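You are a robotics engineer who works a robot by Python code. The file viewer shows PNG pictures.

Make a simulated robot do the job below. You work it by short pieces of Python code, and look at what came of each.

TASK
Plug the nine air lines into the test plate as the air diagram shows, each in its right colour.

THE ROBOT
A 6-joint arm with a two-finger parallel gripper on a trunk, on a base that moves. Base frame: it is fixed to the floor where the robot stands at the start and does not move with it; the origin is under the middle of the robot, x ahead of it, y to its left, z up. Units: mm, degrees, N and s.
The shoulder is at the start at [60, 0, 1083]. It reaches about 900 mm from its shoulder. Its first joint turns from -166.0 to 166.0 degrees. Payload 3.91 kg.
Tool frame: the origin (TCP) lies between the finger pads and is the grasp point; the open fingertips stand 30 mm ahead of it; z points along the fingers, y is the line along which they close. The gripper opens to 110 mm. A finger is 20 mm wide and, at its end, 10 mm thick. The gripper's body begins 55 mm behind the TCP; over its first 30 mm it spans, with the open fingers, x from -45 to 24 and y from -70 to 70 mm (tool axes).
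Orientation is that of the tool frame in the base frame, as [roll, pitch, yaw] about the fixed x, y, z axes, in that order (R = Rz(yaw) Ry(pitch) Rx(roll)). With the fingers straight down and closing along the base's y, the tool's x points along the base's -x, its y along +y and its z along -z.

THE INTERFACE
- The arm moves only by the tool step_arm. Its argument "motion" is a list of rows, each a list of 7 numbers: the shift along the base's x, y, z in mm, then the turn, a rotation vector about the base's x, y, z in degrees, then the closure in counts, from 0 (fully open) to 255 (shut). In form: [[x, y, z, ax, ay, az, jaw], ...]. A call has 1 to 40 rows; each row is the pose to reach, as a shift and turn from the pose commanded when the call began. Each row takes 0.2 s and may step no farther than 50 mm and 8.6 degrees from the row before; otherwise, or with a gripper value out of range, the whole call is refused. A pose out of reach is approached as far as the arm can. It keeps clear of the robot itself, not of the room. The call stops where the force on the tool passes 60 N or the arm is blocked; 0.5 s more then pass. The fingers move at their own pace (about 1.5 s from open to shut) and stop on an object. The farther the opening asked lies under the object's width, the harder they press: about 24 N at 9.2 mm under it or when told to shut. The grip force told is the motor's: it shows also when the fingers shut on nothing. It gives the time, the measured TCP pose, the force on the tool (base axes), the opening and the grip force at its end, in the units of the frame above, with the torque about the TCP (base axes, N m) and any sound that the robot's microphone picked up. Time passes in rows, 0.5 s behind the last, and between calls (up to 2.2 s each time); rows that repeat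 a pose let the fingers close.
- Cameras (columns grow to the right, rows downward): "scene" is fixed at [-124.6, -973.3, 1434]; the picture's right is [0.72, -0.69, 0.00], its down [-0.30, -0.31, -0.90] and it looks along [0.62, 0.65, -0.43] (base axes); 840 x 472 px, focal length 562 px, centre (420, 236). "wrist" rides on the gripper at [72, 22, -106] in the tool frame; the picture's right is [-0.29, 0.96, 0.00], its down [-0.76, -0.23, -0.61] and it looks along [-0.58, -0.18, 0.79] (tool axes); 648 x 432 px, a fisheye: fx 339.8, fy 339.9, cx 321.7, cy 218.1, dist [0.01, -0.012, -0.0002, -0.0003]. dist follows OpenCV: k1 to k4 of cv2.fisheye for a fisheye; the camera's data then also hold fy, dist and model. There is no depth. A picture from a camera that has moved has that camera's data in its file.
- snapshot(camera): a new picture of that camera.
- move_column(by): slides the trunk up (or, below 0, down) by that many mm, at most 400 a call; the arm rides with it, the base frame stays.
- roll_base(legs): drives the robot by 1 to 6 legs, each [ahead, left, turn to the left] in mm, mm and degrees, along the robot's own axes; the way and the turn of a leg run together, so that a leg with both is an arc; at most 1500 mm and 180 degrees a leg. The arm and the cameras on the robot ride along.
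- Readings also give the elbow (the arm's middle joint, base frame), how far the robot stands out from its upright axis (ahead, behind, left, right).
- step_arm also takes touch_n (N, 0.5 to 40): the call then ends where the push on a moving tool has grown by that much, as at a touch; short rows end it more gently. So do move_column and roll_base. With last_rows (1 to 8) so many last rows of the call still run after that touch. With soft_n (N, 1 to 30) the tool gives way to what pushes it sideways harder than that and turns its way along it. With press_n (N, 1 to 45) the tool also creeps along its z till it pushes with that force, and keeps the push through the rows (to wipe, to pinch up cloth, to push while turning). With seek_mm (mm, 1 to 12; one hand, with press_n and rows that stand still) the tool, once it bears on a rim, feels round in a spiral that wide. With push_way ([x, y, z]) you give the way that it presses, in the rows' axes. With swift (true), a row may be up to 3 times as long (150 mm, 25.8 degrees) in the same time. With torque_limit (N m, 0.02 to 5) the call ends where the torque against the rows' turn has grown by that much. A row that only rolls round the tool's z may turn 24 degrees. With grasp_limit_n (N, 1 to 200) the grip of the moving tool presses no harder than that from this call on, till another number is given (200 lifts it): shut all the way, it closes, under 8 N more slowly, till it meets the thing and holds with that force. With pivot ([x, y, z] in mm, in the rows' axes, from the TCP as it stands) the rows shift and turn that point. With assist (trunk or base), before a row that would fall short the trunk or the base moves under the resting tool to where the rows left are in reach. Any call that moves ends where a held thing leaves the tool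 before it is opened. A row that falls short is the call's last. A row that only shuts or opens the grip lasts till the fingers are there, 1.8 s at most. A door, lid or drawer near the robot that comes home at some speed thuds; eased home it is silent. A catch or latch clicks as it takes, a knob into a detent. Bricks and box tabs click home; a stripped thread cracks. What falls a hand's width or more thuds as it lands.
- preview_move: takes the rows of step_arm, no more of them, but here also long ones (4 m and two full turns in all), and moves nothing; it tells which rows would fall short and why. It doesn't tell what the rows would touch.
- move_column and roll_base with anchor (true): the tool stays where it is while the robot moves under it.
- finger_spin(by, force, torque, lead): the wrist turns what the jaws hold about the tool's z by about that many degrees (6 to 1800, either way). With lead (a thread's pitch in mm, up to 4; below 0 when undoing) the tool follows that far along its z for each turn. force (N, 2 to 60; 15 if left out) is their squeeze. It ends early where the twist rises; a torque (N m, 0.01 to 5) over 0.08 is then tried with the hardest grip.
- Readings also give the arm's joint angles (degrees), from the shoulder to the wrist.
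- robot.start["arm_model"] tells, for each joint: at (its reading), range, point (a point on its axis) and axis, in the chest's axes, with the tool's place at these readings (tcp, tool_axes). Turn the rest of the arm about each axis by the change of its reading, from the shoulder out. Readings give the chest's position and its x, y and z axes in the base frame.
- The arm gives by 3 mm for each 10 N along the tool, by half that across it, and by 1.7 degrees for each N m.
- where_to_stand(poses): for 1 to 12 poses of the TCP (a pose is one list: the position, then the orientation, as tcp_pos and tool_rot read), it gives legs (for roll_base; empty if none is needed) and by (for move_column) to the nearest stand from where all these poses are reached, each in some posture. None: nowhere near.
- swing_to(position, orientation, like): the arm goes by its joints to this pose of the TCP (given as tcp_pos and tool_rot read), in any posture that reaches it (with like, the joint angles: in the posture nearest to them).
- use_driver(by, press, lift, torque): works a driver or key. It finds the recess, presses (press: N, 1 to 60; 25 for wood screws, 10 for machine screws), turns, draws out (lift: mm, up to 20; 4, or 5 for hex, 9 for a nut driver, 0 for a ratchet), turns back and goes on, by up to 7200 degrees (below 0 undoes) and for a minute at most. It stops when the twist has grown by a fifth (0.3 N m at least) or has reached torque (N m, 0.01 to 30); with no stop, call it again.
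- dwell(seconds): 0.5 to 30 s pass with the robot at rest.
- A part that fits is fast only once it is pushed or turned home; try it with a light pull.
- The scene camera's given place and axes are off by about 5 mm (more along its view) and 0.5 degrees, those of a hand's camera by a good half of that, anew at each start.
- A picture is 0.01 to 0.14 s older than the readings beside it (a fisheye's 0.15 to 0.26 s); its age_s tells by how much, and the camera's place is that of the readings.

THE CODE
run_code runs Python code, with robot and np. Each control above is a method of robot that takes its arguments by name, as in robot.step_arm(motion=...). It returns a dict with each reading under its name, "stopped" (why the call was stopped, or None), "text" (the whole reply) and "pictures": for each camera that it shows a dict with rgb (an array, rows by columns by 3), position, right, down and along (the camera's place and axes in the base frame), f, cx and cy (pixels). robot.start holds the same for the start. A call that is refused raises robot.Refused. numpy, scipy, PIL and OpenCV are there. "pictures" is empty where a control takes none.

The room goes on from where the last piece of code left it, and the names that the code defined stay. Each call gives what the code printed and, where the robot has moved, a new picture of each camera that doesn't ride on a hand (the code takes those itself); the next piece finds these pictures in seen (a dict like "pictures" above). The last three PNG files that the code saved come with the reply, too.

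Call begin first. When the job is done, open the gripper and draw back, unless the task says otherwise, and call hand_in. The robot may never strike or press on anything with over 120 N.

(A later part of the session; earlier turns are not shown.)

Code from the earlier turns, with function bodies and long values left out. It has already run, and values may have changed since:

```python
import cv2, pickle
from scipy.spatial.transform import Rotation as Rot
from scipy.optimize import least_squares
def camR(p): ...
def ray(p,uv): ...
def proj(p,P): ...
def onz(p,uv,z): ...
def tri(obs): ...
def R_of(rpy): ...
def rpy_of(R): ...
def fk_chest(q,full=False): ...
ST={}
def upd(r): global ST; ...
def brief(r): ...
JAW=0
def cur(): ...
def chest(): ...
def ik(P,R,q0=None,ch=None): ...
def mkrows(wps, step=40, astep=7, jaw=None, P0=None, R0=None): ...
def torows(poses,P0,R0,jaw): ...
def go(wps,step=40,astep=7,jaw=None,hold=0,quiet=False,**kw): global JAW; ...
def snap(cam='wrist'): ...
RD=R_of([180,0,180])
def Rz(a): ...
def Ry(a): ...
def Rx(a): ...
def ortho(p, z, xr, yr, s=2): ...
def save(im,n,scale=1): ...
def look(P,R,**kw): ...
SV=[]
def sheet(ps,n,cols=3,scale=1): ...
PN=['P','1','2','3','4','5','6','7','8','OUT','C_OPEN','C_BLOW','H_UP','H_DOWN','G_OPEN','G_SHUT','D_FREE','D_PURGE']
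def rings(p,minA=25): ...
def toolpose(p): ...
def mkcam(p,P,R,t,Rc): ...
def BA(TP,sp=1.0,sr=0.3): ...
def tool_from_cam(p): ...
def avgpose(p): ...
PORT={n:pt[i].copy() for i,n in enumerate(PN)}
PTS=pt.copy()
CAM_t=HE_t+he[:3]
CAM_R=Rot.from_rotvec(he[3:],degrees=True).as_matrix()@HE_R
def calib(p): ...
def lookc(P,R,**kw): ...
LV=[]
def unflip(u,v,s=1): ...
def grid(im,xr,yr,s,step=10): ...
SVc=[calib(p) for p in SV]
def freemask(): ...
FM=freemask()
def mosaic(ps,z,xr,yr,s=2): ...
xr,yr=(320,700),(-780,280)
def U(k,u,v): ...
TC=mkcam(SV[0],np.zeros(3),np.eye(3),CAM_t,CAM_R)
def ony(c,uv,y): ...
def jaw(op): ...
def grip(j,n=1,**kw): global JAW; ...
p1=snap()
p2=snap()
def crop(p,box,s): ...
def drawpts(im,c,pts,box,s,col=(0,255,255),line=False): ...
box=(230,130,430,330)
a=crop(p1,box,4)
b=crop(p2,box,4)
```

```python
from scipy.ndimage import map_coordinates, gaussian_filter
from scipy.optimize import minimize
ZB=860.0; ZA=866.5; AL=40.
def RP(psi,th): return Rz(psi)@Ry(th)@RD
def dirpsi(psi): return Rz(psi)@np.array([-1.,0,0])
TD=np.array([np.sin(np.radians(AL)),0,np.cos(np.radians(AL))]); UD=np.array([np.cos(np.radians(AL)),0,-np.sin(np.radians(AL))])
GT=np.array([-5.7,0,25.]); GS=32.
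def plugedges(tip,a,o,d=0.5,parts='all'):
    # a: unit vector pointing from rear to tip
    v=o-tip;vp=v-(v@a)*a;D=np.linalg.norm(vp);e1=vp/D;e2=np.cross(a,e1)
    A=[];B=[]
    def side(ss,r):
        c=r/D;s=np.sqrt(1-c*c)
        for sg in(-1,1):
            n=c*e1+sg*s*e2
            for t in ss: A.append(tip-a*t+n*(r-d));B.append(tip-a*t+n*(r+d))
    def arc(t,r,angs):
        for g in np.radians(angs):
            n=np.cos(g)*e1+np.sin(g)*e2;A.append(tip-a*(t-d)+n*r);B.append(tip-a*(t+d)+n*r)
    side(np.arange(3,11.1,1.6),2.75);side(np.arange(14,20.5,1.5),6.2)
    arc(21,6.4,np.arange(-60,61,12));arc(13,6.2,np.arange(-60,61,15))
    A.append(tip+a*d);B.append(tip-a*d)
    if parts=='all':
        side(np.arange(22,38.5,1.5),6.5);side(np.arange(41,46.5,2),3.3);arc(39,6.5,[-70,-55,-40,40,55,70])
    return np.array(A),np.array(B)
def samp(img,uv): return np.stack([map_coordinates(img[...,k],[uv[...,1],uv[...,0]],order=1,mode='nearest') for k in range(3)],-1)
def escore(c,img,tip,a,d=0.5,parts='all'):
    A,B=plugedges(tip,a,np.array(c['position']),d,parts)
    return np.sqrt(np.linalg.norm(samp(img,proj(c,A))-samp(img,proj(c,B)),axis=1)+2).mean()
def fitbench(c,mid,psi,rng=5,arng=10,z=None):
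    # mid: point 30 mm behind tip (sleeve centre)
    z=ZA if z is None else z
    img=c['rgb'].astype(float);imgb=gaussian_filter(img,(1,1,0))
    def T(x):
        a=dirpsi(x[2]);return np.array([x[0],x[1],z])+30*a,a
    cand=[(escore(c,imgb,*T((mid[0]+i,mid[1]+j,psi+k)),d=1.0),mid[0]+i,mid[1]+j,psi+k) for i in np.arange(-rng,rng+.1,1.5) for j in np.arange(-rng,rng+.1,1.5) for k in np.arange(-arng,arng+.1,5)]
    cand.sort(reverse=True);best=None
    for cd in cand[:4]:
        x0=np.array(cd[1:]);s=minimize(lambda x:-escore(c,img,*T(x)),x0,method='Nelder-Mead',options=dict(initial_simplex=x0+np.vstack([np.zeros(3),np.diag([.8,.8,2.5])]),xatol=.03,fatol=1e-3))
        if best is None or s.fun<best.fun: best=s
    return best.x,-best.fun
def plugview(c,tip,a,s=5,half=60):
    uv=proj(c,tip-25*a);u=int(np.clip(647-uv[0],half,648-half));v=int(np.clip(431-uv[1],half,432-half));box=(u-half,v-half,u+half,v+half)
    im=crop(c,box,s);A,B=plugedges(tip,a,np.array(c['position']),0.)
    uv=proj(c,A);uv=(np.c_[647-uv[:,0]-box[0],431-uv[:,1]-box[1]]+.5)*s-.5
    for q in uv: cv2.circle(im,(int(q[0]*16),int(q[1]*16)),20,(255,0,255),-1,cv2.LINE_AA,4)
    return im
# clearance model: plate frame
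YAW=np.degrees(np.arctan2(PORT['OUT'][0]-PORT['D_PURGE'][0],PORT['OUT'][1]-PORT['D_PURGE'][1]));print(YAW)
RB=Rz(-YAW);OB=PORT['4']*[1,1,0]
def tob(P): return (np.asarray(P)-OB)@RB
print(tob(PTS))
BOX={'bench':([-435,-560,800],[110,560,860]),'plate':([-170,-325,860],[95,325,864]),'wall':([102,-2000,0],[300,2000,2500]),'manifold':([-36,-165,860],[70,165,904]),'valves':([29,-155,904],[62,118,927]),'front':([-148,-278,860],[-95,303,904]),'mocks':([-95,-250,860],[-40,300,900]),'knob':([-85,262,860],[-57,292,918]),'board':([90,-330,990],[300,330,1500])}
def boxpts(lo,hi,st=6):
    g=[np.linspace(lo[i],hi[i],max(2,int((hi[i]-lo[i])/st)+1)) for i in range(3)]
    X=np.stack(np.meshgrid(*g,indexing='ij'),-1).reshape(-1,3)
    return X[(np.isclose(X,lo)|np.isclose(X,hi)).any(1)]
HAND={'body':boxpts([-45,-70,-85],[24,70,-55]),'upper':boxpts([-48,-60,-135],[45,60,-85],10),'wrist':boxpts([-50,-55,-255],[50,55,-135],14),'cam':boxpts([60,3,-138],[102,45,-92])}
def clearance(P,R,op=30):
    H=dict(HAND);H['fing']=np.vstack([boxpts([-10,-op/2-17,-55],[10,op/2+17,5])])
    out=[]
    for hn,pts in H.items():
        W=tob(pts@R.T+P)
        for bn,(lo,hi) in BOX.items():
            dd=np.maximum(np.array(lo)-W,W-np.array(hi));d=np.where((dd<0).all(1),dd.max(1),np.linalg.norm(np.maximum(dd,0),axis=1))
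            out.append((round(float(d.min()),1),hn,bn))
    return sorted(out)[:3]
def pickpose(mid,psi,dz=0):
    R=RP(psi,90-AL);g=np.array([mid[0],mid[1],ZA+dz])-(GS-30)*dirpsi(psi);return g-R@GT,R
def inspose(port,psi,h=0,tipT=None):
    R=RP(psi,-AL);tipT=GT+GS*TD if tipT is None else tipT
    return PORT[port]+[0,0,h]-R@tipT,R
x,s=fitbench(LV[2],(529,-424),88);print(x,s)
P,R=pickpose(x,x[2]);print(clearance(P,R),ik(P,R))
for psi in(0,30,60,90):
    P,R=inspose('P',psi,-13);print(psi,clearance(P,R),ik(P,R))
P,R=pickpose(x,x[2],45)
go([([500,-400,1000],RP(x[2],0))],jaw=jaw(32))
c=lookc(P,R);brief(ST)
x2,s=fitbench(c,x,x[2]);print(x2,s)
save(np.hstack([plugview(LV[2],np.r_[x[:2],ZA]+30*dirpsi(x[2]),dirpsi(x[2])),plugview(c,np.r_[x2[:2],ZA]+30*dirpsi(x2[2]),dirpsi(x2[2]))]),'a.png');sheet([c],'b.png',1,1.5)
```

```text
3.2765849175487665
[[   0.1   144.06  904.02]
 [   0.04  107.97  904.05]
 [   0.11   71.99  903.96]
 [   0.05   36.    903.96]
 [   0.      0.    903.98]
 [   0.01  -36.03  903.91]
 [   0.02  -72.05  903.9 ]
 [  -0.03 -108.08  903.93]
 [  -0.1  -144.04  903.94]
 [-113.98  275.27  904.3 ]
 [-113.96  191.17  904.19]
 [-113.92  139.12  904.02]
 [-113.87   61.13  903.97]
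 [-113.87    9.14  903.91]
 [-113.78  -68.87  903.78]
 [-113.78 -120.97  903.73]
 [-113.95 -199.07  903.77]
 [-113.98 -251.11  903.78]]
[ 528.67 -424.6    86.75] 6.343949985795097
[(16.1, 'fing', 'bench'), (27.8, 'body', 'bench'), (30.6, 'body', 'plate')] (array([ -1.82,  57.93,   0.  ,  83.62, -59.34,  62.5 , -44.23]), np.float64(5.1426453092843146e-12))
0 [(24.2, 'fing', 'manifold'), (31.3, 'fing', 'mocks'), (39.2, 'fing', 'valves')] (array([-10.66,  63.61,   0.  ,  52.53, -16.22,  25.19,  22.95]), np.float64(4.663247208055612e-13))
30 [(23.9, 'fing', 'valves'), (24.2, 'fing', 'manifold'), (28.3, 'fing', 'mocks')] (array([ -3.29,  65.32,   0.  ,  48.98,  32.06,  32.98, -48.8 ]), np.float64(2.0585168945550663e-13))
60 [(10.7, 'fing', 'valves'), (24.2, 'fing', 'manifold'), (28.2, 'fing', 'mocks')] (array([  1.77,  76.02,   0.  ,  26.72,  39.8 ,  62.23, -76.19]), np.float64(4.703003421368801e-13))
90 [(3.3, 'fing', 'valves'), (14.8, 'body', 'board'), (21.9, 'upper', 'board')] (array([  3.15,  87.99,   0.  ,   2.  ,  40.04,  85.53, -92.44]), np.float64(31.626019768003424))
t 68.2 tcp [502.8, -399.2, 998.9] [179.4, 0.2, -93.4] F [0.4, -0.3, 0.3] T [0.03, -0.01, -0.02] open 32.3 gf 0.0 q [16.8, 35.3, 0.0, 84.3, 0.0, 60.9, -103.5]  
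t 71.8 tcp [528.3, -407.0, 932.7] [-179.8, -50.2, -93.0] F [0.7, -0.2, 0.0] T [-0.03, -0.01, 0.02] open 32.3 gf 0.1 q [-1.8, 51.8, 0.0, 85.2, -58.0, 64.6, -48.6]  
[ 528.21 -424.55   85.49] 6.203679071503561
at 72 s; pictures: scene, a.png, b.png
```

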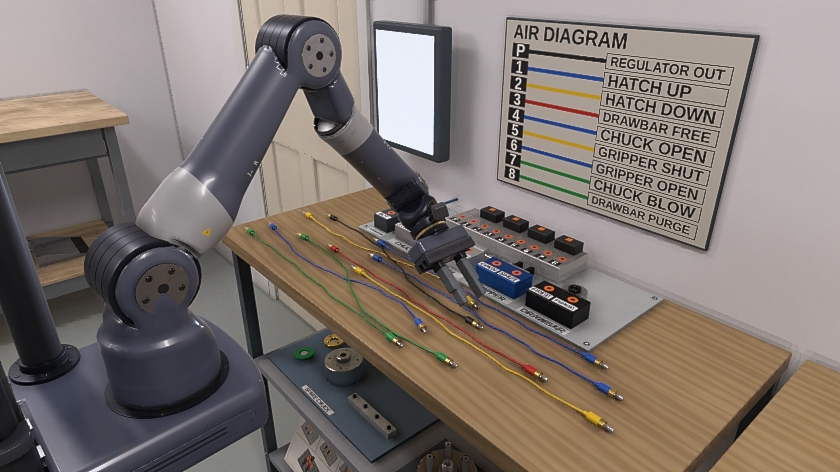

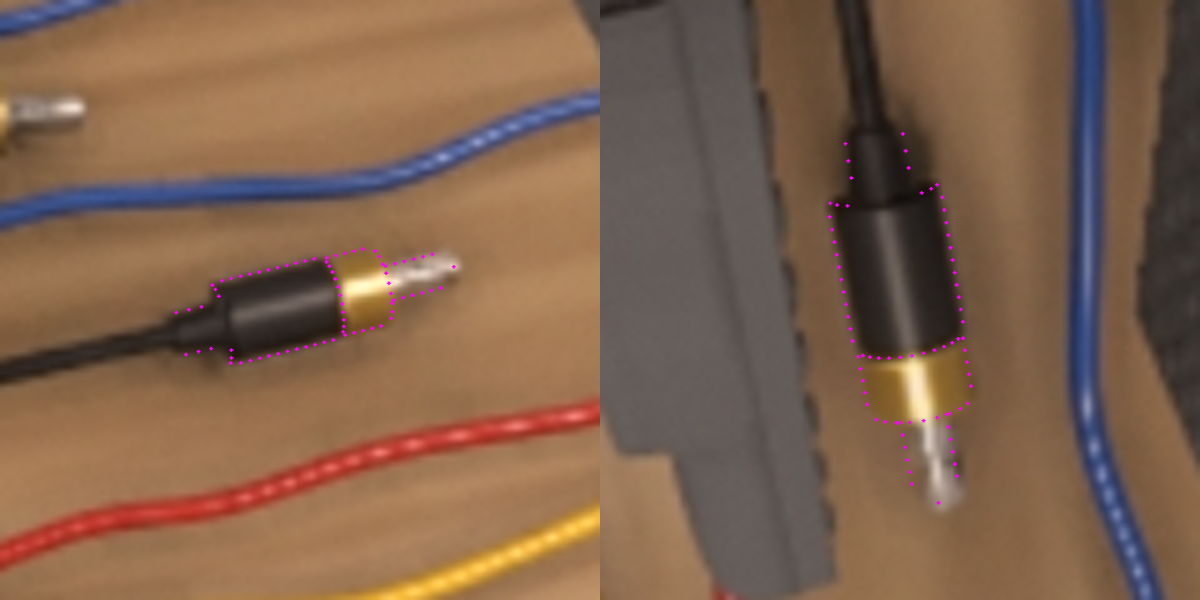

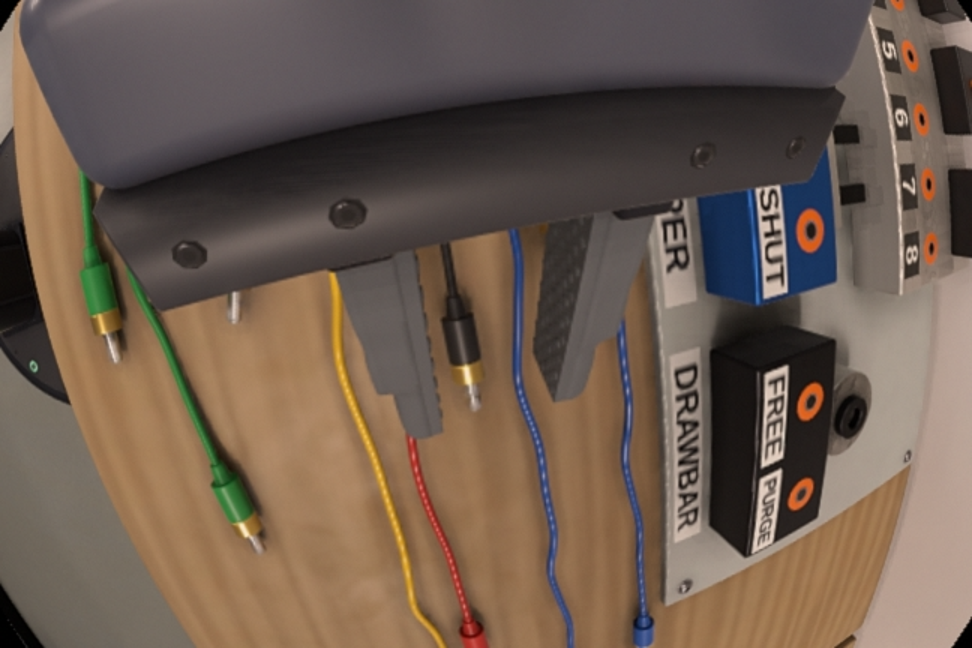

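```python
def rel(d,n=1,hold=0,jawv=None,rot=(0,0,0),quiet=False,**kw):
    global JAW
    if jawv is not None: JAW=jawv
    rows=[[*(np.array(d,float)*i/n).tolist(),*(np.array(rot,float)*i/n).tolist(),int(JAW)] for i in range(1,n+1)]
    rows+=[rows[-1]]*hold
    r=upd(robot.step_arm(motion=rows,**kw))
    if not quiet or r['stopped']: brief(r)
    return r
P,R=pickpose(x2,86,6)
go([(P,R)],step=15,jaw=jaw(21),hold=3)
c=calib(dict(snap(),st=dict(ST)));x3,s=fitbench(c,x2,86,rng=1.5,arng=0);print(x3,s,c['P']+c['R']@GT)
save(plugview(c,np.r_[x3[:2],ZA]+30*dirpsi(x3[2]),dirpsi(x3[2])),'a.png')
r=rel([0,0,-12],n=20,touch_n=3);print(r['text'])
P,R=cur();print(P+R@GT)
```

```text
t 73.0 tcp [529.2, -408.3, 892.9] [179.3, -49.9, -93.6] F [-0.8, -0.8, -0.6] T [0.01, 0.0, 0.02] open 20.8 gf 0.0 q [-1.7, 57.4, 0.0, 83.1, -58.2, 63.6, -45.4]  
[ 527.95 -425.07   85.17] 6.307117566792733 [ 528.62 -422.96  872.61]
t 75.8 tcp [530.9, -406.9, 887.7] [179.3, -49.9, -93.6] F [0.3, 0.0, -0.3] T [0.02, 0.02, 0.0] open 20.8 gf 0.1 q [-1.7, 58.2, 0.0, 82.8, -58.4, 63.3, -45.0] STOP stopped in row 11: the force on the tool changed by as much as was asked; the commanded pose now lies on the row's line, as far along as the tool got
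time: 75.8
tcp_pos: [530.9, -406.9, 887.7]
tool_rot: [179.3, -49.9, -93.6]
contact_force: [0.3, 0.0, -0.3]
ft_torque: [0.02, 0.02, 0.0]
opening: 20.8
grasp_force: 0.1
joint angles: [-1.7, 58.2, 0.0, 82.8, -58.4, 63.3, -45.0]
elbow: [353.8, -256.5, 1302.9]
joints allow a turn about the tool's z of: [210.0, -120.0]
trunk travel left (down, up): [-523.0, 67.0]
robot x, y, heading: [1.7, -268.6, -0.4]
stands out: [600.0, 296.0, 296.0, 296.0]
chest position: [1.1, -265.6, 1082.4]
chest axes: [[1.0, 0.0, -0.001], [0.0, 1.0, -0.0004], [0.001, 0.0004, 1.0]]
stopped in row 11: the force on the tool changed by as much as was asked; the commanded pose now lies on the row's line, as far along as the tool got
[ 529.63 -422.3   867.24]
at 76 s; pictures: scene, a.png
```

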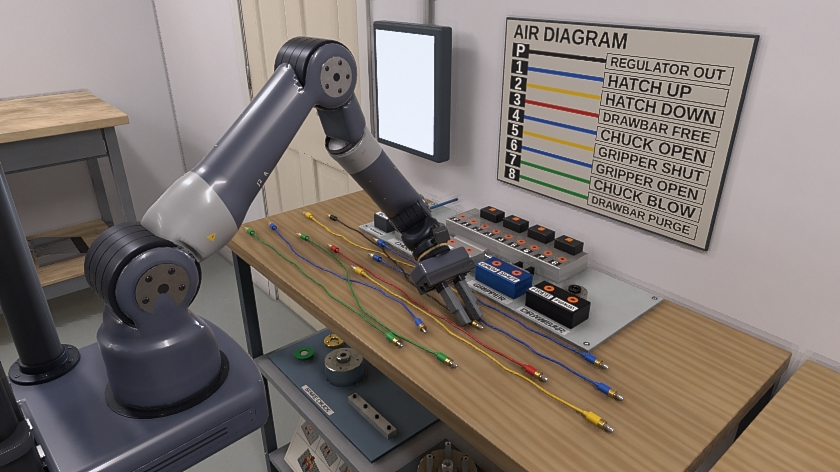

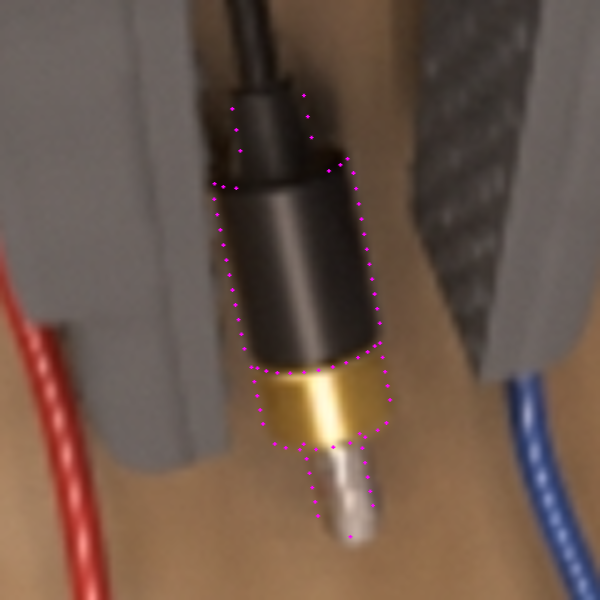

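```python
def shot(): 
    upd(robot.dwell(seconds=0.5));st=dict(ST);st.pop('pictures',None);return calib(dict(snap(),st=st))
r=rel([0,0,-5],n=10,touch_n=7)
c=shot();print(c['P']+c['R']@GT,ST['contact_force'],ST['ft_torque'])
x3,s=fitbench(c,x2,86,rng=1.5,arng=0);print(x3,s)
box=(230,160,430,360);sv=crop(c,box,4);save(sv,'a.png')
```

```text
t 77.7 tcp [530.6, -406.6, 887.3] [179.7, -50.3, -93.8] F [-1.4, -0.1, 2.5] T [-0.05, -0.03, 0.01] open 21.1 gf 0.1 q [-1.8, 58.3, 0.0, 82.9, -58.8, 63.4, -44.4] STOP stopped in row 7: the force on the tool changed by as much as was asked; the commanded pose now lies on the row's line, as far along as the tool got
[ 529.67 -422.83  867.22] [1.2, -0.7, 2.9] [-0.04, -0.06, 0.0]
[ 528.6  -425.15   85.39] 6.483857332857777
at 78 s; pictures: scene, a.png
```

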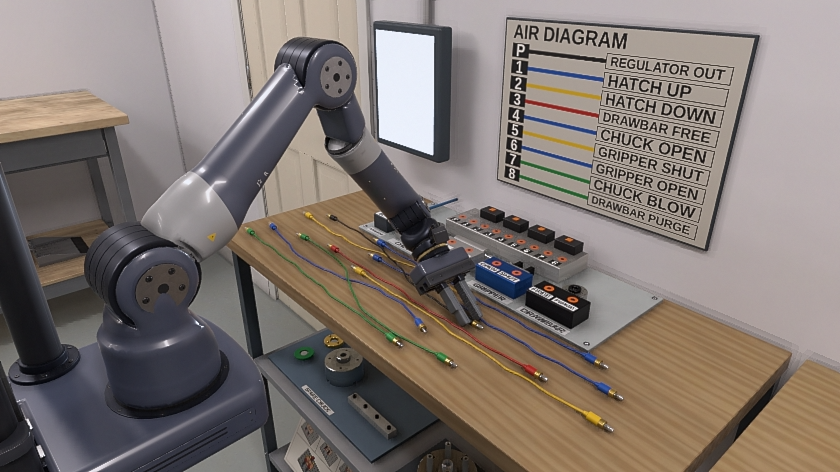

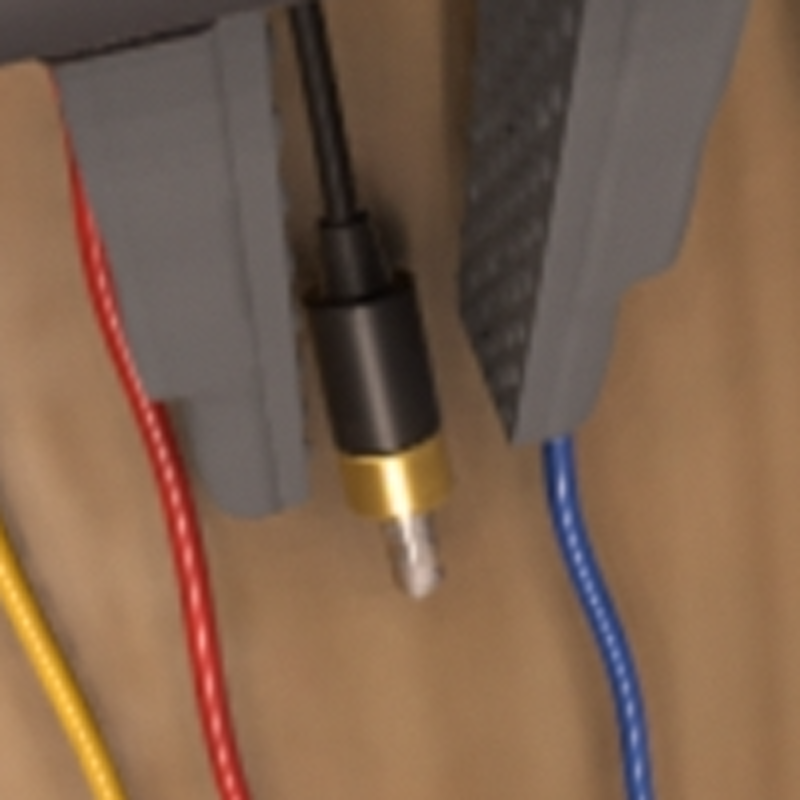

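```python
rel([0,0,0.9],hold=1)
grip(255,2)
c1=shot();print(c1['P']+c1['R']@GT,ST['contact_force'],ST['ft_torque'])
rel([0,0,40],n=5,hold=2)
c2=shot()
save(np.hstack([crop(c1,box,4),crop(c2,box,4)]),'a.png')
```

```text
t 78.7 tcp [529.1, -407.8, 887.2] [179.5, -50.2, -93.6] F [0.0, 0.1, 0.2] T [0.01, 0.03, -0.01] open 21.2 gf 0.1 q [-1.8, 58.2, 0.0, 83.1, -58.7, 63.4, -44.4]  
t 79.5 tcp [529.3, -407.1, 888.6] [179.7, -50.1, -93.9] F [-0.7, 0.9, -0.4] T [0.01, 0.02, -0.02] open 11.8 gf 23.6 q [-1.7, 58.0, 0.0, 83.1, -58.6, 63.2, -44.6]  
[ 528.98 -423.16  867.88] [-0.2, 0.0, 0.4] [-0.01, 0.0, -0.02]
t 81.5 tcp [528.8, -408.4, 927.1] [179.7, -50.1, -93.9] F [0.0, 0.4, -0.4] T [-0.01, 0.0, 0.02] open 11.8 gf 23.6 q [-1.6, 53.0, 0.0, 83.9, -56.9, 65.4, -48.6]
at 82 s; pictures: scene, a.png
```

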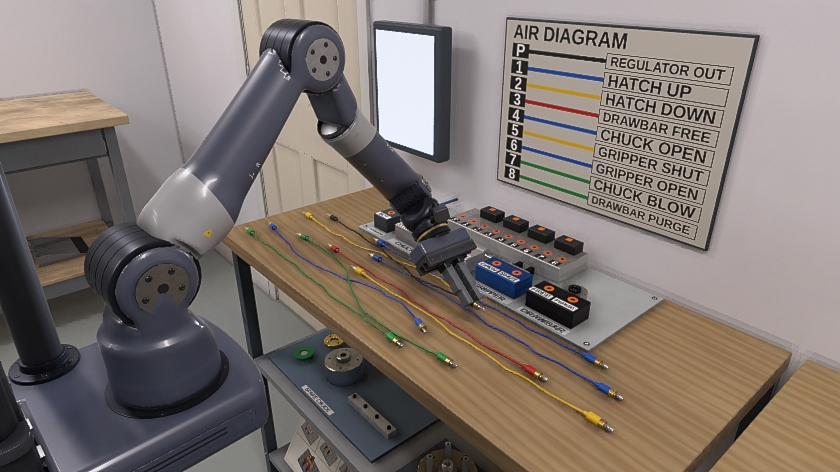

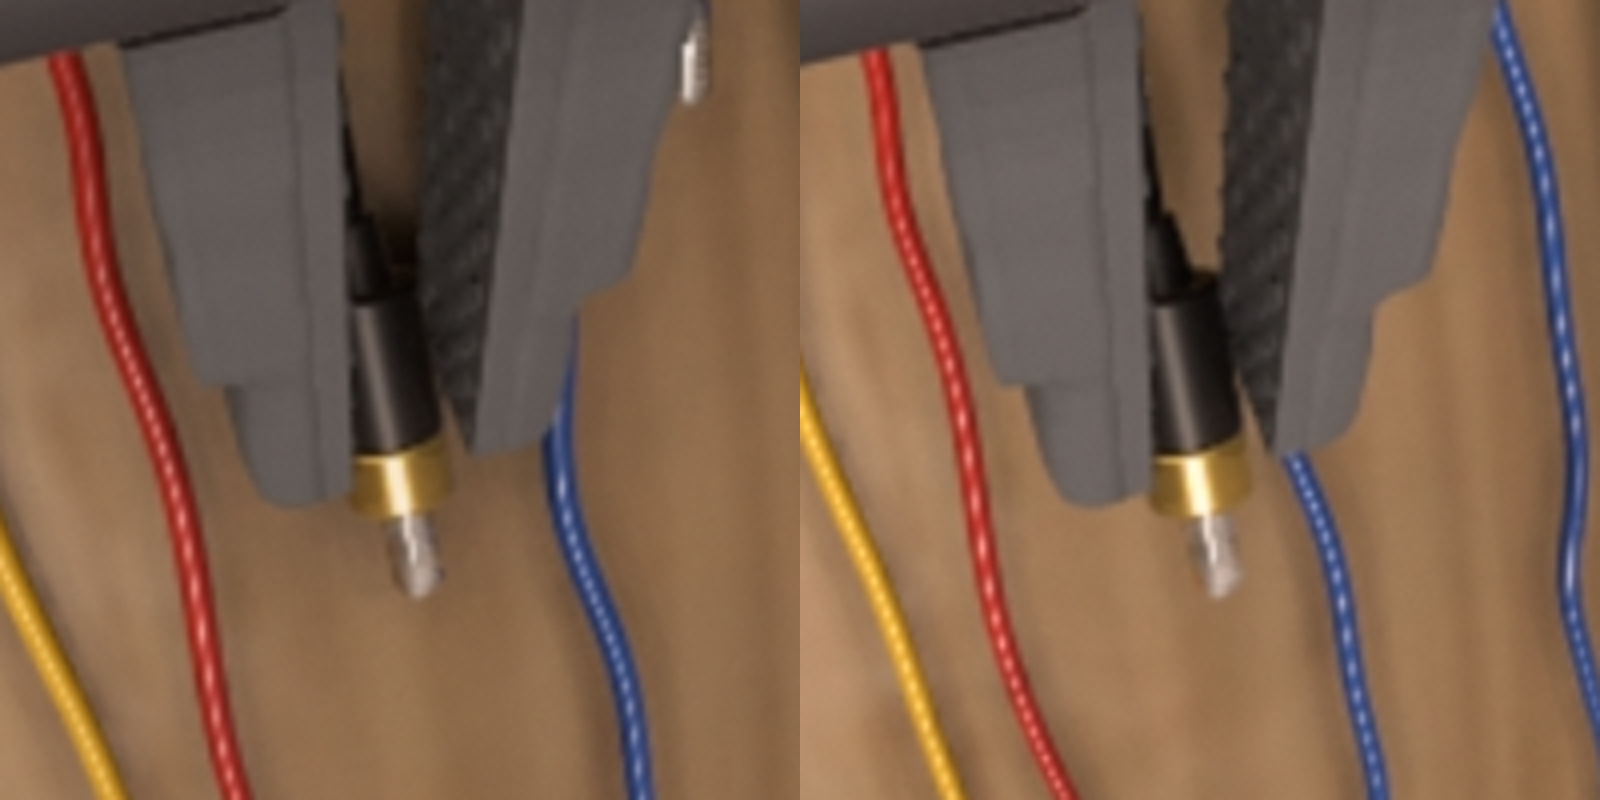

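```python
def handedges_fit(c,u0=0.,s0=0.,free=False):
    tc=dict(TC);img=c['rgb'].astype(float);o=CAM_t
    def T(x):
        a=Ry(x[3])@TD;a=Rot.from_rotvec(UD*np.radians(x[4])).as_matrix()@a
        return GT+UD*x[2]+np.array([0,x[1],0])+(GS+x[0])*a,a
    def sc(x,im=img,d=.5):
        tip,a=T(x);A,B=plugedges(tip,a,o,d,'all');M=(A+B)/2
        # drop points hidden by the near finger
        t=(5.9-M[:,1])/(o[1]-M[:,1]);H=M+(o-M)*t[:,None]
        t0=(10-M[:,0])/(o[0]-M[:,0]);H0=M+(o-M)*t0[:,None]
        keep=VIS if VIS is not None else ~((H0[:,1]>5)&(H0[:,2]<31))
        return np.sqrt(np.linalg.norm(samp(im,proj(tc,A[keep]))-samp(im,proj(tc,B[keep])),axis=1)+2).mean(),keep
    VIS=None;VIS=sc([s0,0,u0,0,0])[1]
    ss=np.arange(s0-8,s0+8,.5);s1=ss[np.argmax([sc([s,0,u0,0,0])[0] for s in ss])]
    if free:
        x0=np.array([s1,0,u0,0,0.]);r=minimize(lambda x:-sc(x)[0],x0,method='Nelder-Mead',options=dict(initial_simplex=x0+np.vstack([np.zeros(5),np.diag([.4,.3,1.5,4,1.5])]),xatol=.02,fatol=1e-3));x=r.x
    else:
        x0=np.array([s1,0,0.]);r=minimize(lambda x:-sc([x[0],x[1],u0,0,x[2]])[0],x0,method='Nelder-Mead',options=dict(initial_simplex=x0+np.vstack([np.zeros(3),np.diag([.4,.3,1.5])]),xatol=.02,fatol=1e-3));x=np.array([r.x[0],r.x[1],u0,0,r.x[2]])
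    return x,-r.fun,*T(x)
for cc in(c1,c2):
    print(handedges_fit(cc,-.7));print(handedges_fit(cc,-.7,free=True))
hx,_,TIP,AX=handedges_fit(c2,-.7)
def tipgo(tip,R,tipT=None): return (np.array(tip,float)-R@(TIP if tipT is None else tipT),R)
w=[tipgo([540,-400,1000],RP(80,50)),tipgo([600,-300,1000],RP(60,0)),tipgo([660,-240,990],RP(35,-40))]
q=None
for P,R in mkrows(w,30,6):
    q,e=ik(P,R,q)
print(q,e)
go(w,step=25,astep=5,hold=2)
c3=shot();print(handedges_fit(c3,-.7))
tc=dict(TC,rgb=c3['rgb']);save(plugview(tc,TIP,AX),'a.png');sheet([c3],'b.png',1,1.5)
```

```text
(array([-7.5 ,  0.83, -0.7 ,  0.  ,  2.99]), np.float64(5.674796787474249), array([ 9.49, -0.45, 44.2 ]), array([ 0.64, -0.05,  0.76]))
(array([-7.44,  0.72, -0.89,  0.71,  3.1 ]), np.float64(5.685032514916339), array([ 9.62, -0.61, 44.16]), array([ 0.65, -0.05,  0.76]))
(array([ 0.16,  0.78, -0.7 ,  0.  , -0.92]), np.float64(6.889116058315581), array([14.43,  1.3 , 50.08]), array([0.64, 0.02, 0.77]))
(array([-0.17,  0.9 , -0.01,  1.66, -1.15]), np.float64(6.92016805607929), array([15.44,  1.54, 48.78]), array([0.66, 0.02, 0.75]))
[  7.47  38.12   0.    81.55  45.25  37.66 -73.65] 4.824632096816498e-13
t 87.7 tcp [644.9, -253.3, 1037.9] [180.0, 40.2, -145.3] F [0.2, 0.4, -0.3] T [0.01, 0.01, 0.02] open 11.8 gf 23.5 q [7.5, 38.2, 0.0, 81.4, 45.5, 37.5, -73.7]  
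(array([ 0.26,  0.85, -0.7 ,  0.  ,  0.57]), np.float64(7.967832548872395), array([14.5 ,  0.53, 50.16]), array([ 0.64, -0.01,  0.77]))
at 88 s; pictures: scene, a.png, b.png
```

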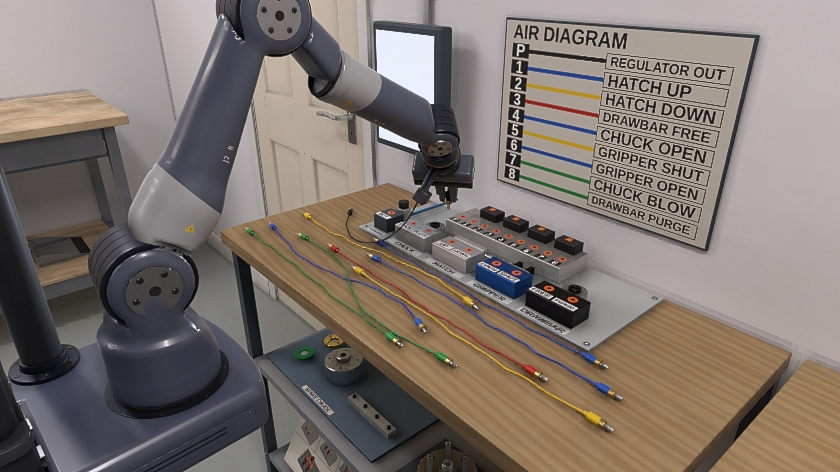

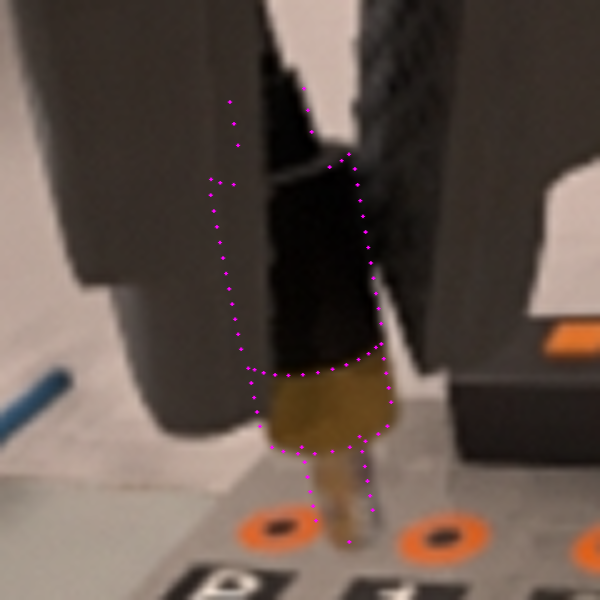

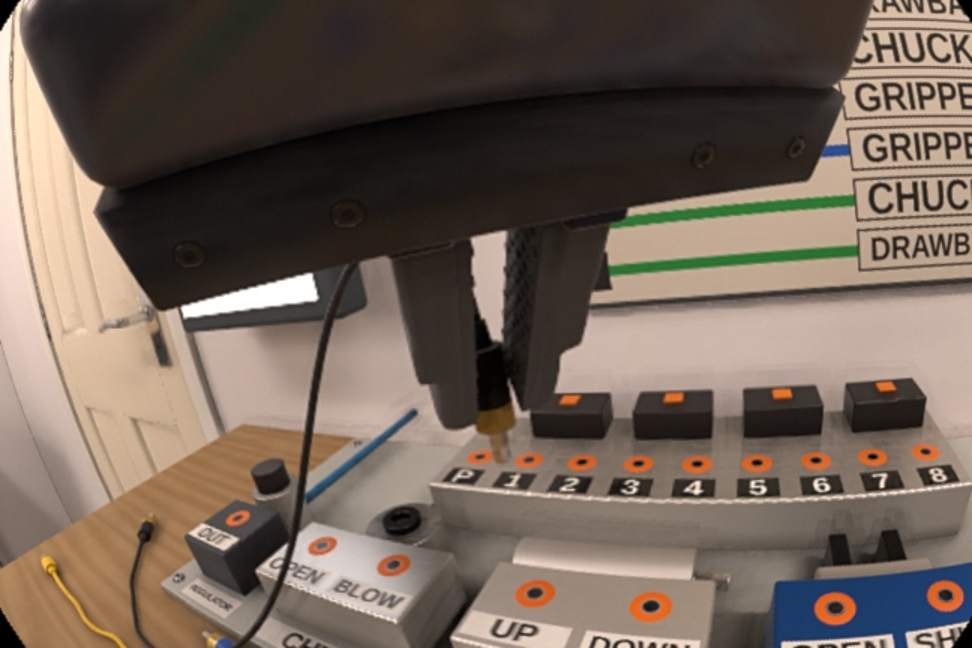

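```python
def refine(c,verbose=True):
    rs=rings(c,15);uvp=proj(c,PTS);ob=[]
    for r in rs:
        d=np.linalg.norm(uvp-r[:2],axis=1);j=d.argmin()
        if d[j]<5: ob.append((j,r[0],r[1]))
    if not ob:
        if verbose: print('no rings')
        return c
    ob=np.array(ob);J=ob[:,0].astype(int)
    def mk(x): 
        P=c['P']+x[:3];R=Rot.from_rotvec(x[3:],degrees=True).as_matrix()@c['R'];q=mkcam(c,P,R,CAM_t,CAM_R);q['P']=P;q['R']=R;return q
    s=least_squares(lambda x:np.r_[((proj(mk(x),PTS[J])-ob[:,1:])/.2).ravel(),x[:3]/.6,x[3:]/.08],np.zeros(6),loss='soft_l1')
    if verbose: print('rings',[PN[j] for j in J],'dpose',s.x,'res',np.abs(s.fun[:-6]*.2).max().round(2))
    return mk(s.x)
def tipnow(c): return c['P']+c['R']@TIP
def insview(c,port,s=5):
    box=(260,190,400,350);im=crop(c,box,s)
    t=np.linspace(0,2*np.pi,40);drawpts(im,c,PORT[port]+np.c_[9*np.cos(t),9*np.sin(t),0*t],box,s,(0,255,255),True)
    tp=tipnow(c);drawpts(im,c,[tp],box,s,(255,0,255));drawpts(im,c,[PORT[port]],box,s,(0,255,0))
    return im
TIP=np.array([14.5,0.8,50.1])
R=RP(30,-40);P,R=tipgo(PORT['P']+[0,0,10],R);print(clearance(P,R,12),ik(P,R))
go([tipgo(PORT['P']+[-20,-10,60],R),(P,R)],step=20,hold=3)
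c=refine(shot());print(tipnow(c)-PORT['P'],c['R']@TD,handedges_fit(c,-.7)[:2])
save(insview(c,'P'),'a.png');sheet([c],'b.png',1,1.5)
```

```text
[(43.7, 'fing', 'valves'), (47.5, 'fing', 'manifold'), (51.9, 'fing', 'mocks')] (array([ -3.29,  63.26,   0.  ,  48.8 ,  30.3 ,  34.88, -46.71]), np.float64(4.35738392820578e-13))
t 91.1 tcp [784.0, -164.7, 962.0] [-179.8, 39.6, -149.5] F [-0.7, 0.0, -0.1] T [0.01, 0.0, 0.0] open 11.8 gf 24.1 q [-3.2, 63.0, 0.0, 49.1, 30.3, 35.2, -47.1]  
rings ['4', '3', 'P', '2', '1', 'OUT'] dpose [ 0.52  0.11 -0.38  0.03 -0.04 -0.05] res 0.15
[-1.64  0.85  9.76] [-0. -0. -1.] (array([ 0.25,  0.83, -0.7 ,  0.  ,  0.46]), np.float64(7.761864751176646))
at 92 s; pictures: scene, a.png, b.png
```

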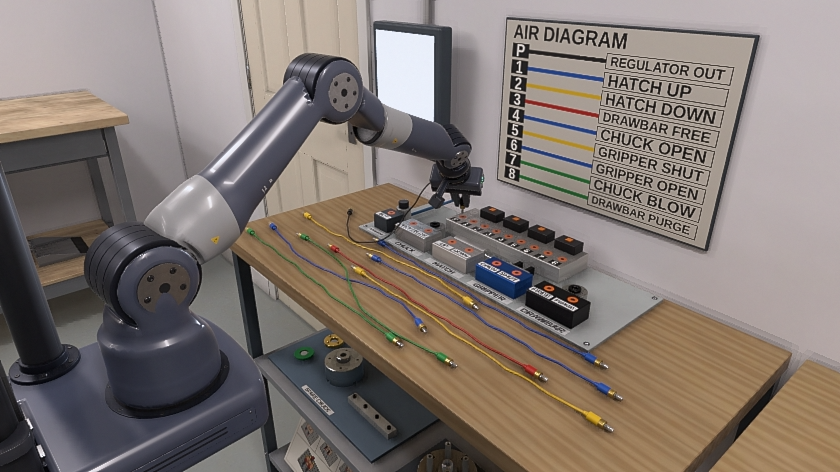

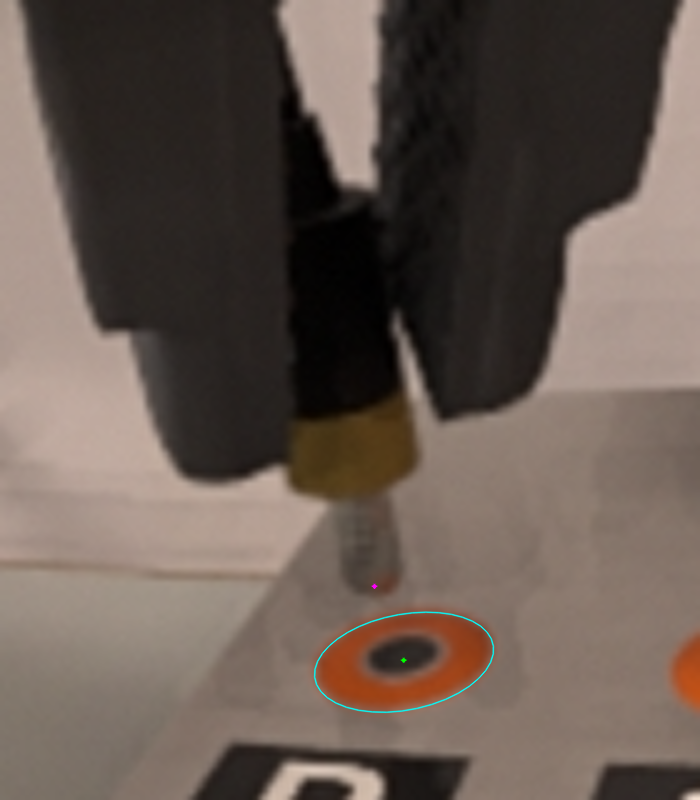

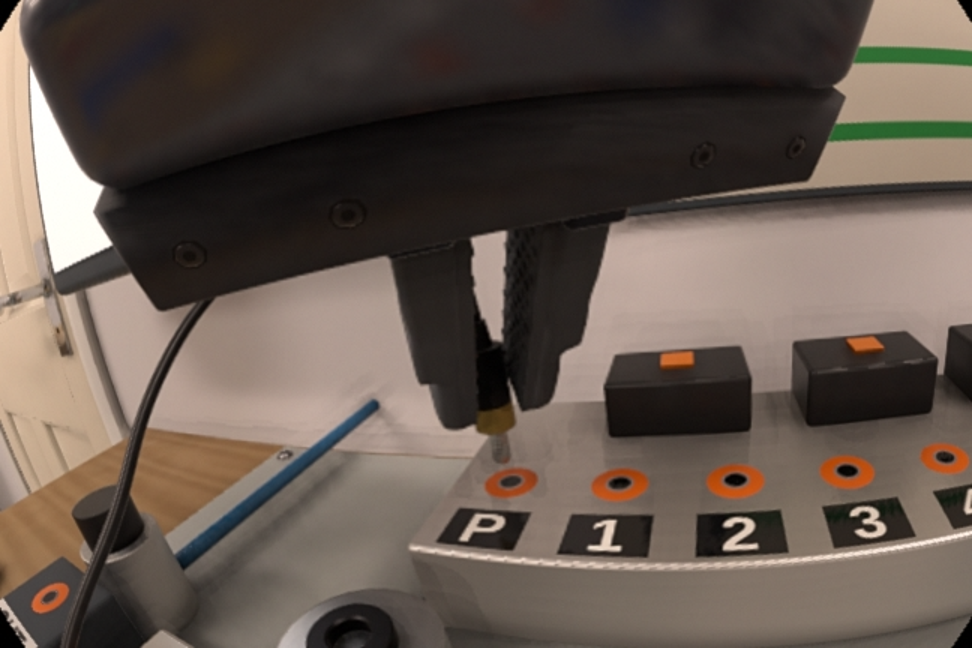

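```python
e=tipnow(c)-PORT['P'];rel([-e[0],-e[1],2-e[2]],n=2,hold=2)
c=refine(shot());e=tipnow(c)-PORT['P'];print(e);v1=insview(c,'P')
if np.hypot(*e[:2])>.6:
    rel([-e[0],-e[1],0],hold=2);c=refine(shot());e=tipnow(c)-PORT['P'];print(e)
r=rel([0,0,-16],n=20,touch_n=5)
c=refine(shot());print(tipnow(c)-PORT['P'],ST['contact_force'],handedges_fit(c,-.7)[:2])
save(np.hstack([v1,insview(c,'P')]),'a.png')
```

```text
t 92.6 tcp [785.9, -163.4, 955.0] [-179.9, 39.7, -149.5] F [-0.1, 0.0, -0.4] T [0.02, 0.0, -0.04] open 11.8 gf 24.0 q [-3.2, 64.0, 0.0, 48.5, 30.6, 34.8, -47.5]  
rings ['4', '3', '2', '1', 'OUT'] dpose [-0.08 -1.07 -0.55 -0.02 -0.04 -0.09] res 0.28
[0.42 0.47 2.51]
t 96.4 tcp [786.0, -166.2, 954.4] [-179.9, 39.7, -149.5] F [-0.3, 0.1, -0.7] T [0.01, 0.04, 0.0] open 11.8 gf 23.8 q [-3.1, 63.9, 0.0, 48.7, 30.7, 34.8, -47.7]  
rings ['4', '3', '2', '1', 'OUT'] dpose [-0.05 -0.07 -0.37 -0.   -0.03 -0.04] res 0.15
[ 0.17 -0.5   2.41]
t 99.8 tcp [786.0, -165.4, 946.9] [179.9, 39.5, -149.7] F [-0.8, 0.1, -1.3] T [-0.02, 0.1, 0.02] open 11.8 gf 23.8 q [-3.1, 64.6, 0.0, 48.6, 31.1, 34.5, -48.1] STOP stopped in row 12: the force on the tool changed by as much as was asked; the commanded pose now lies on the row's line, as far along as the tool got
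rings ['3', '2', '1', 'OUT'] dpose [-0.63 -0.02 -0.04  0.02  0.01 -0.03] res 0.26
[ 0.02 -0.02 -5.  ] [-1.7, 1.3, -3.6] (array([ 0.18,  0.99, -0.7 ,  0.  ,  0.41]), np.float64(6.892407304287156))
at 101 s; pictures: scene, a.png
```

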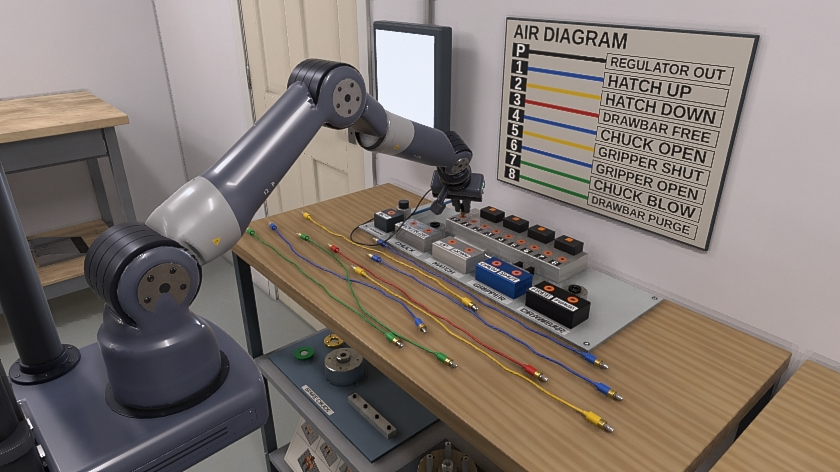

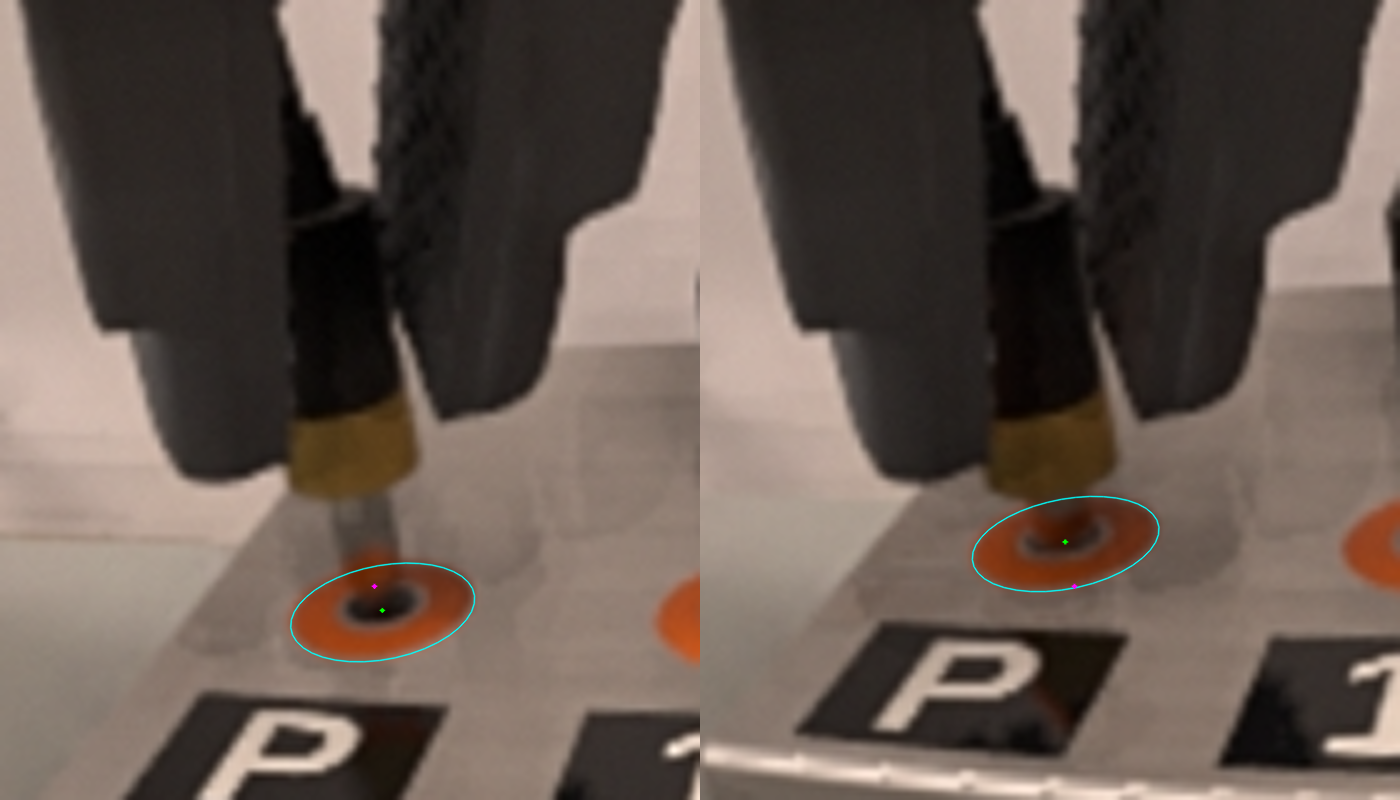

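```python
for i in range(7):
    r=rel([0,0,-2],n=2,hold=2,quiet=True)
    c=refine(shot(),False);hx=handedges_fit(c,-.7)[0]
    print(tipnow(c)-PORT['P'],ST['contact_force'],ST['ft_torque'],hx,[l for l in r['text'].split('\n') if 'sound' in l or 'click' in l])
    if ST['contact_force'][2]>20 or 'click' in r['text']: break
print(r['text'])
save(insview(c,'P'),'a.png')
```

```text
[-0.01  0.02 -4.73] [-1.3, 1.5, -0.6] [0.02, 0.06, 0.05] [ 0.22  0.97 -0.7   0.    0.42] []
[ 0.11 -0.08 -5.4 ] [-2.7, 2.1, 3.8] [0.13, 0.07, 0.12] [ 0.16  0.99 -0.7   0.    0.3 ] []
[ 0.06 -0.03 -5.84] [-2.3, 1.5, 3.6] [0.07, 0.02, 0.06] [ 0.23  0.98 -0.7   0.    0.03] []
[ 0.39  0.07 -6.53] [-4.6, 0.0, 6.8] [0.14, 0.09, 0.03] [ 0.14  0.95 -0.7   0.   -0.16] []
[ 0.48  0.04 -7.22] [-3.5, 0.7, 8.4] [0.14, -0.03, 0.04] [ 0.12  0.97 -0.7   0.   -0.12] []
[ 0.62  0.15 -7.79] [-3.0, 1.4, 11.0] [0.15, -0.02, 0.04] [ 0.25  0.99 -0.7   0.   -0.01] []
[ 0.67  0.17 -8.42] [-3.5, 1.3, 13.3] [0.19, -0.1, 0.05] [ 0.03  0.98 -0.7   0.    0.16] []
time: 110.6
tcp_pos: [785.5, -166.3, 943.3]
tool_rot: [-179.9, 40.5, -149.6]
contact_force: [-3.7, 1.3, 12.3]
mean force: [-4.06, 1.01, 12.94]
ft_torque: [0.17, -0.02, 0.08]
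opening: 11.8
grasp_force: 24.0
joint angles: [-3.0, 65.1, 0.0, 48.9, 33.0, 33.3, -50.0]
elbow: [378.7, -248.5, 1263.4]
joints allow a turn about the tool's z of: [220.0, -120.0]
trunk travel left (down, up): [-523.0, 67.0]
robot x, y, heading: [1.7, -268.6, -0.4]
stands out: [817.0, 296.0, 296.0, 296.0]
chest position: [-0.2, -265.2, 1082.5]
chest axes: [[1.0, 0.0, 0.0], [0.0, 1.0, -0.0005], [0.0, 0.0005, 1.0]]
at 111 s; pictures: scene, a.png
```

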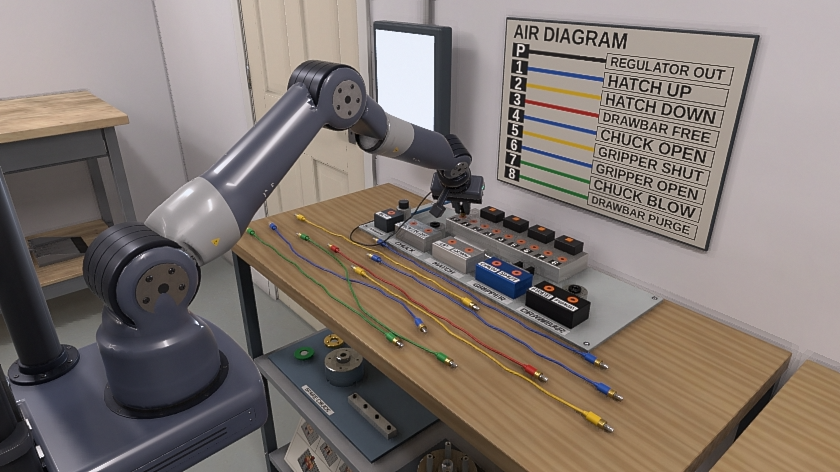

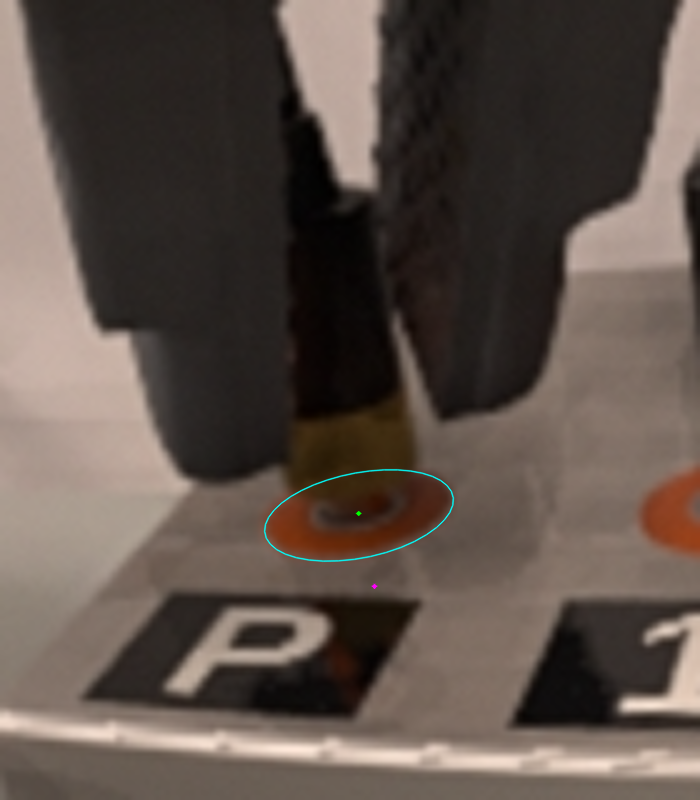

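```python
def extra(r): return [l for l in r['text'].split('\n') if not any(l.startswith(k) for k in('time','tcp_pos','tool_rot','contact_f','mean f','ft_t','opening','grasp_f','joint','elbow','trunk','robot x','stands','chest'))]
for i in range(7):
    r=rel([0,0,-2],n=2,hold=2,quiet=True)
    c=refine(shot(),False);hx=handedges_fit(c,-.7)[0]
    print(tipnow(c)-PORT['P'],ST['contact_force'],ST['ft_torque'],hx,extra(r),extra(ST))
    if ST['contact_force'][2]>24 or 'click' in r['text']: break
save(insview(c,'P'),'a.png')
```

```text
[ 0.7   0.16 -8.57] [-3.4, 0.7, 13.5] [0.24, -0.08, 0.1] [ 0.01  0.96 -0.7   0.   -0.  ] [] []
[  0.45   0.18 -12.3 ] [-3.9, 1.2, 11.1] [0.18, -0.07, 0.04] [ 0.03  0.15 -0.7   0.    0.65] ['heard: snap'] []
[  0.34   0.21 -12.31] [-4.2, 2.0, 14.9] [0.19, -0.12, 0.09] [ 0.13  0.95 -0.7   0.   -0.42] [] []
[  0.55   0.21 -12.39] [-4.6, 1.7, 19.2] [0.28, -0.15, 0.09] [ 0.09  0.95 -0.7   0.   -0.93] [] []
[  0.73   0.21 -12.44] [-6.4, 1.9, 21.8] [0.27, -0.19, 0.09] [ 0.1   0.93 -0.7   0.   -0.24] [] []
[  0.79   0.34 -12.58] [-5.9, 1.9, 23.0] [0.33, -0.28, 0.09] [-0.01  0.93 -0.7   0.   -0.18] [] []
[  1.01   0.46 -13.31] [-5.9, 1.7, 24.9] [0.35, -0.31, 0.04] [-0.82 -0.04 -0.7   0.    4.51] [] []
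at 121 s; pictures: scene, a.png
```

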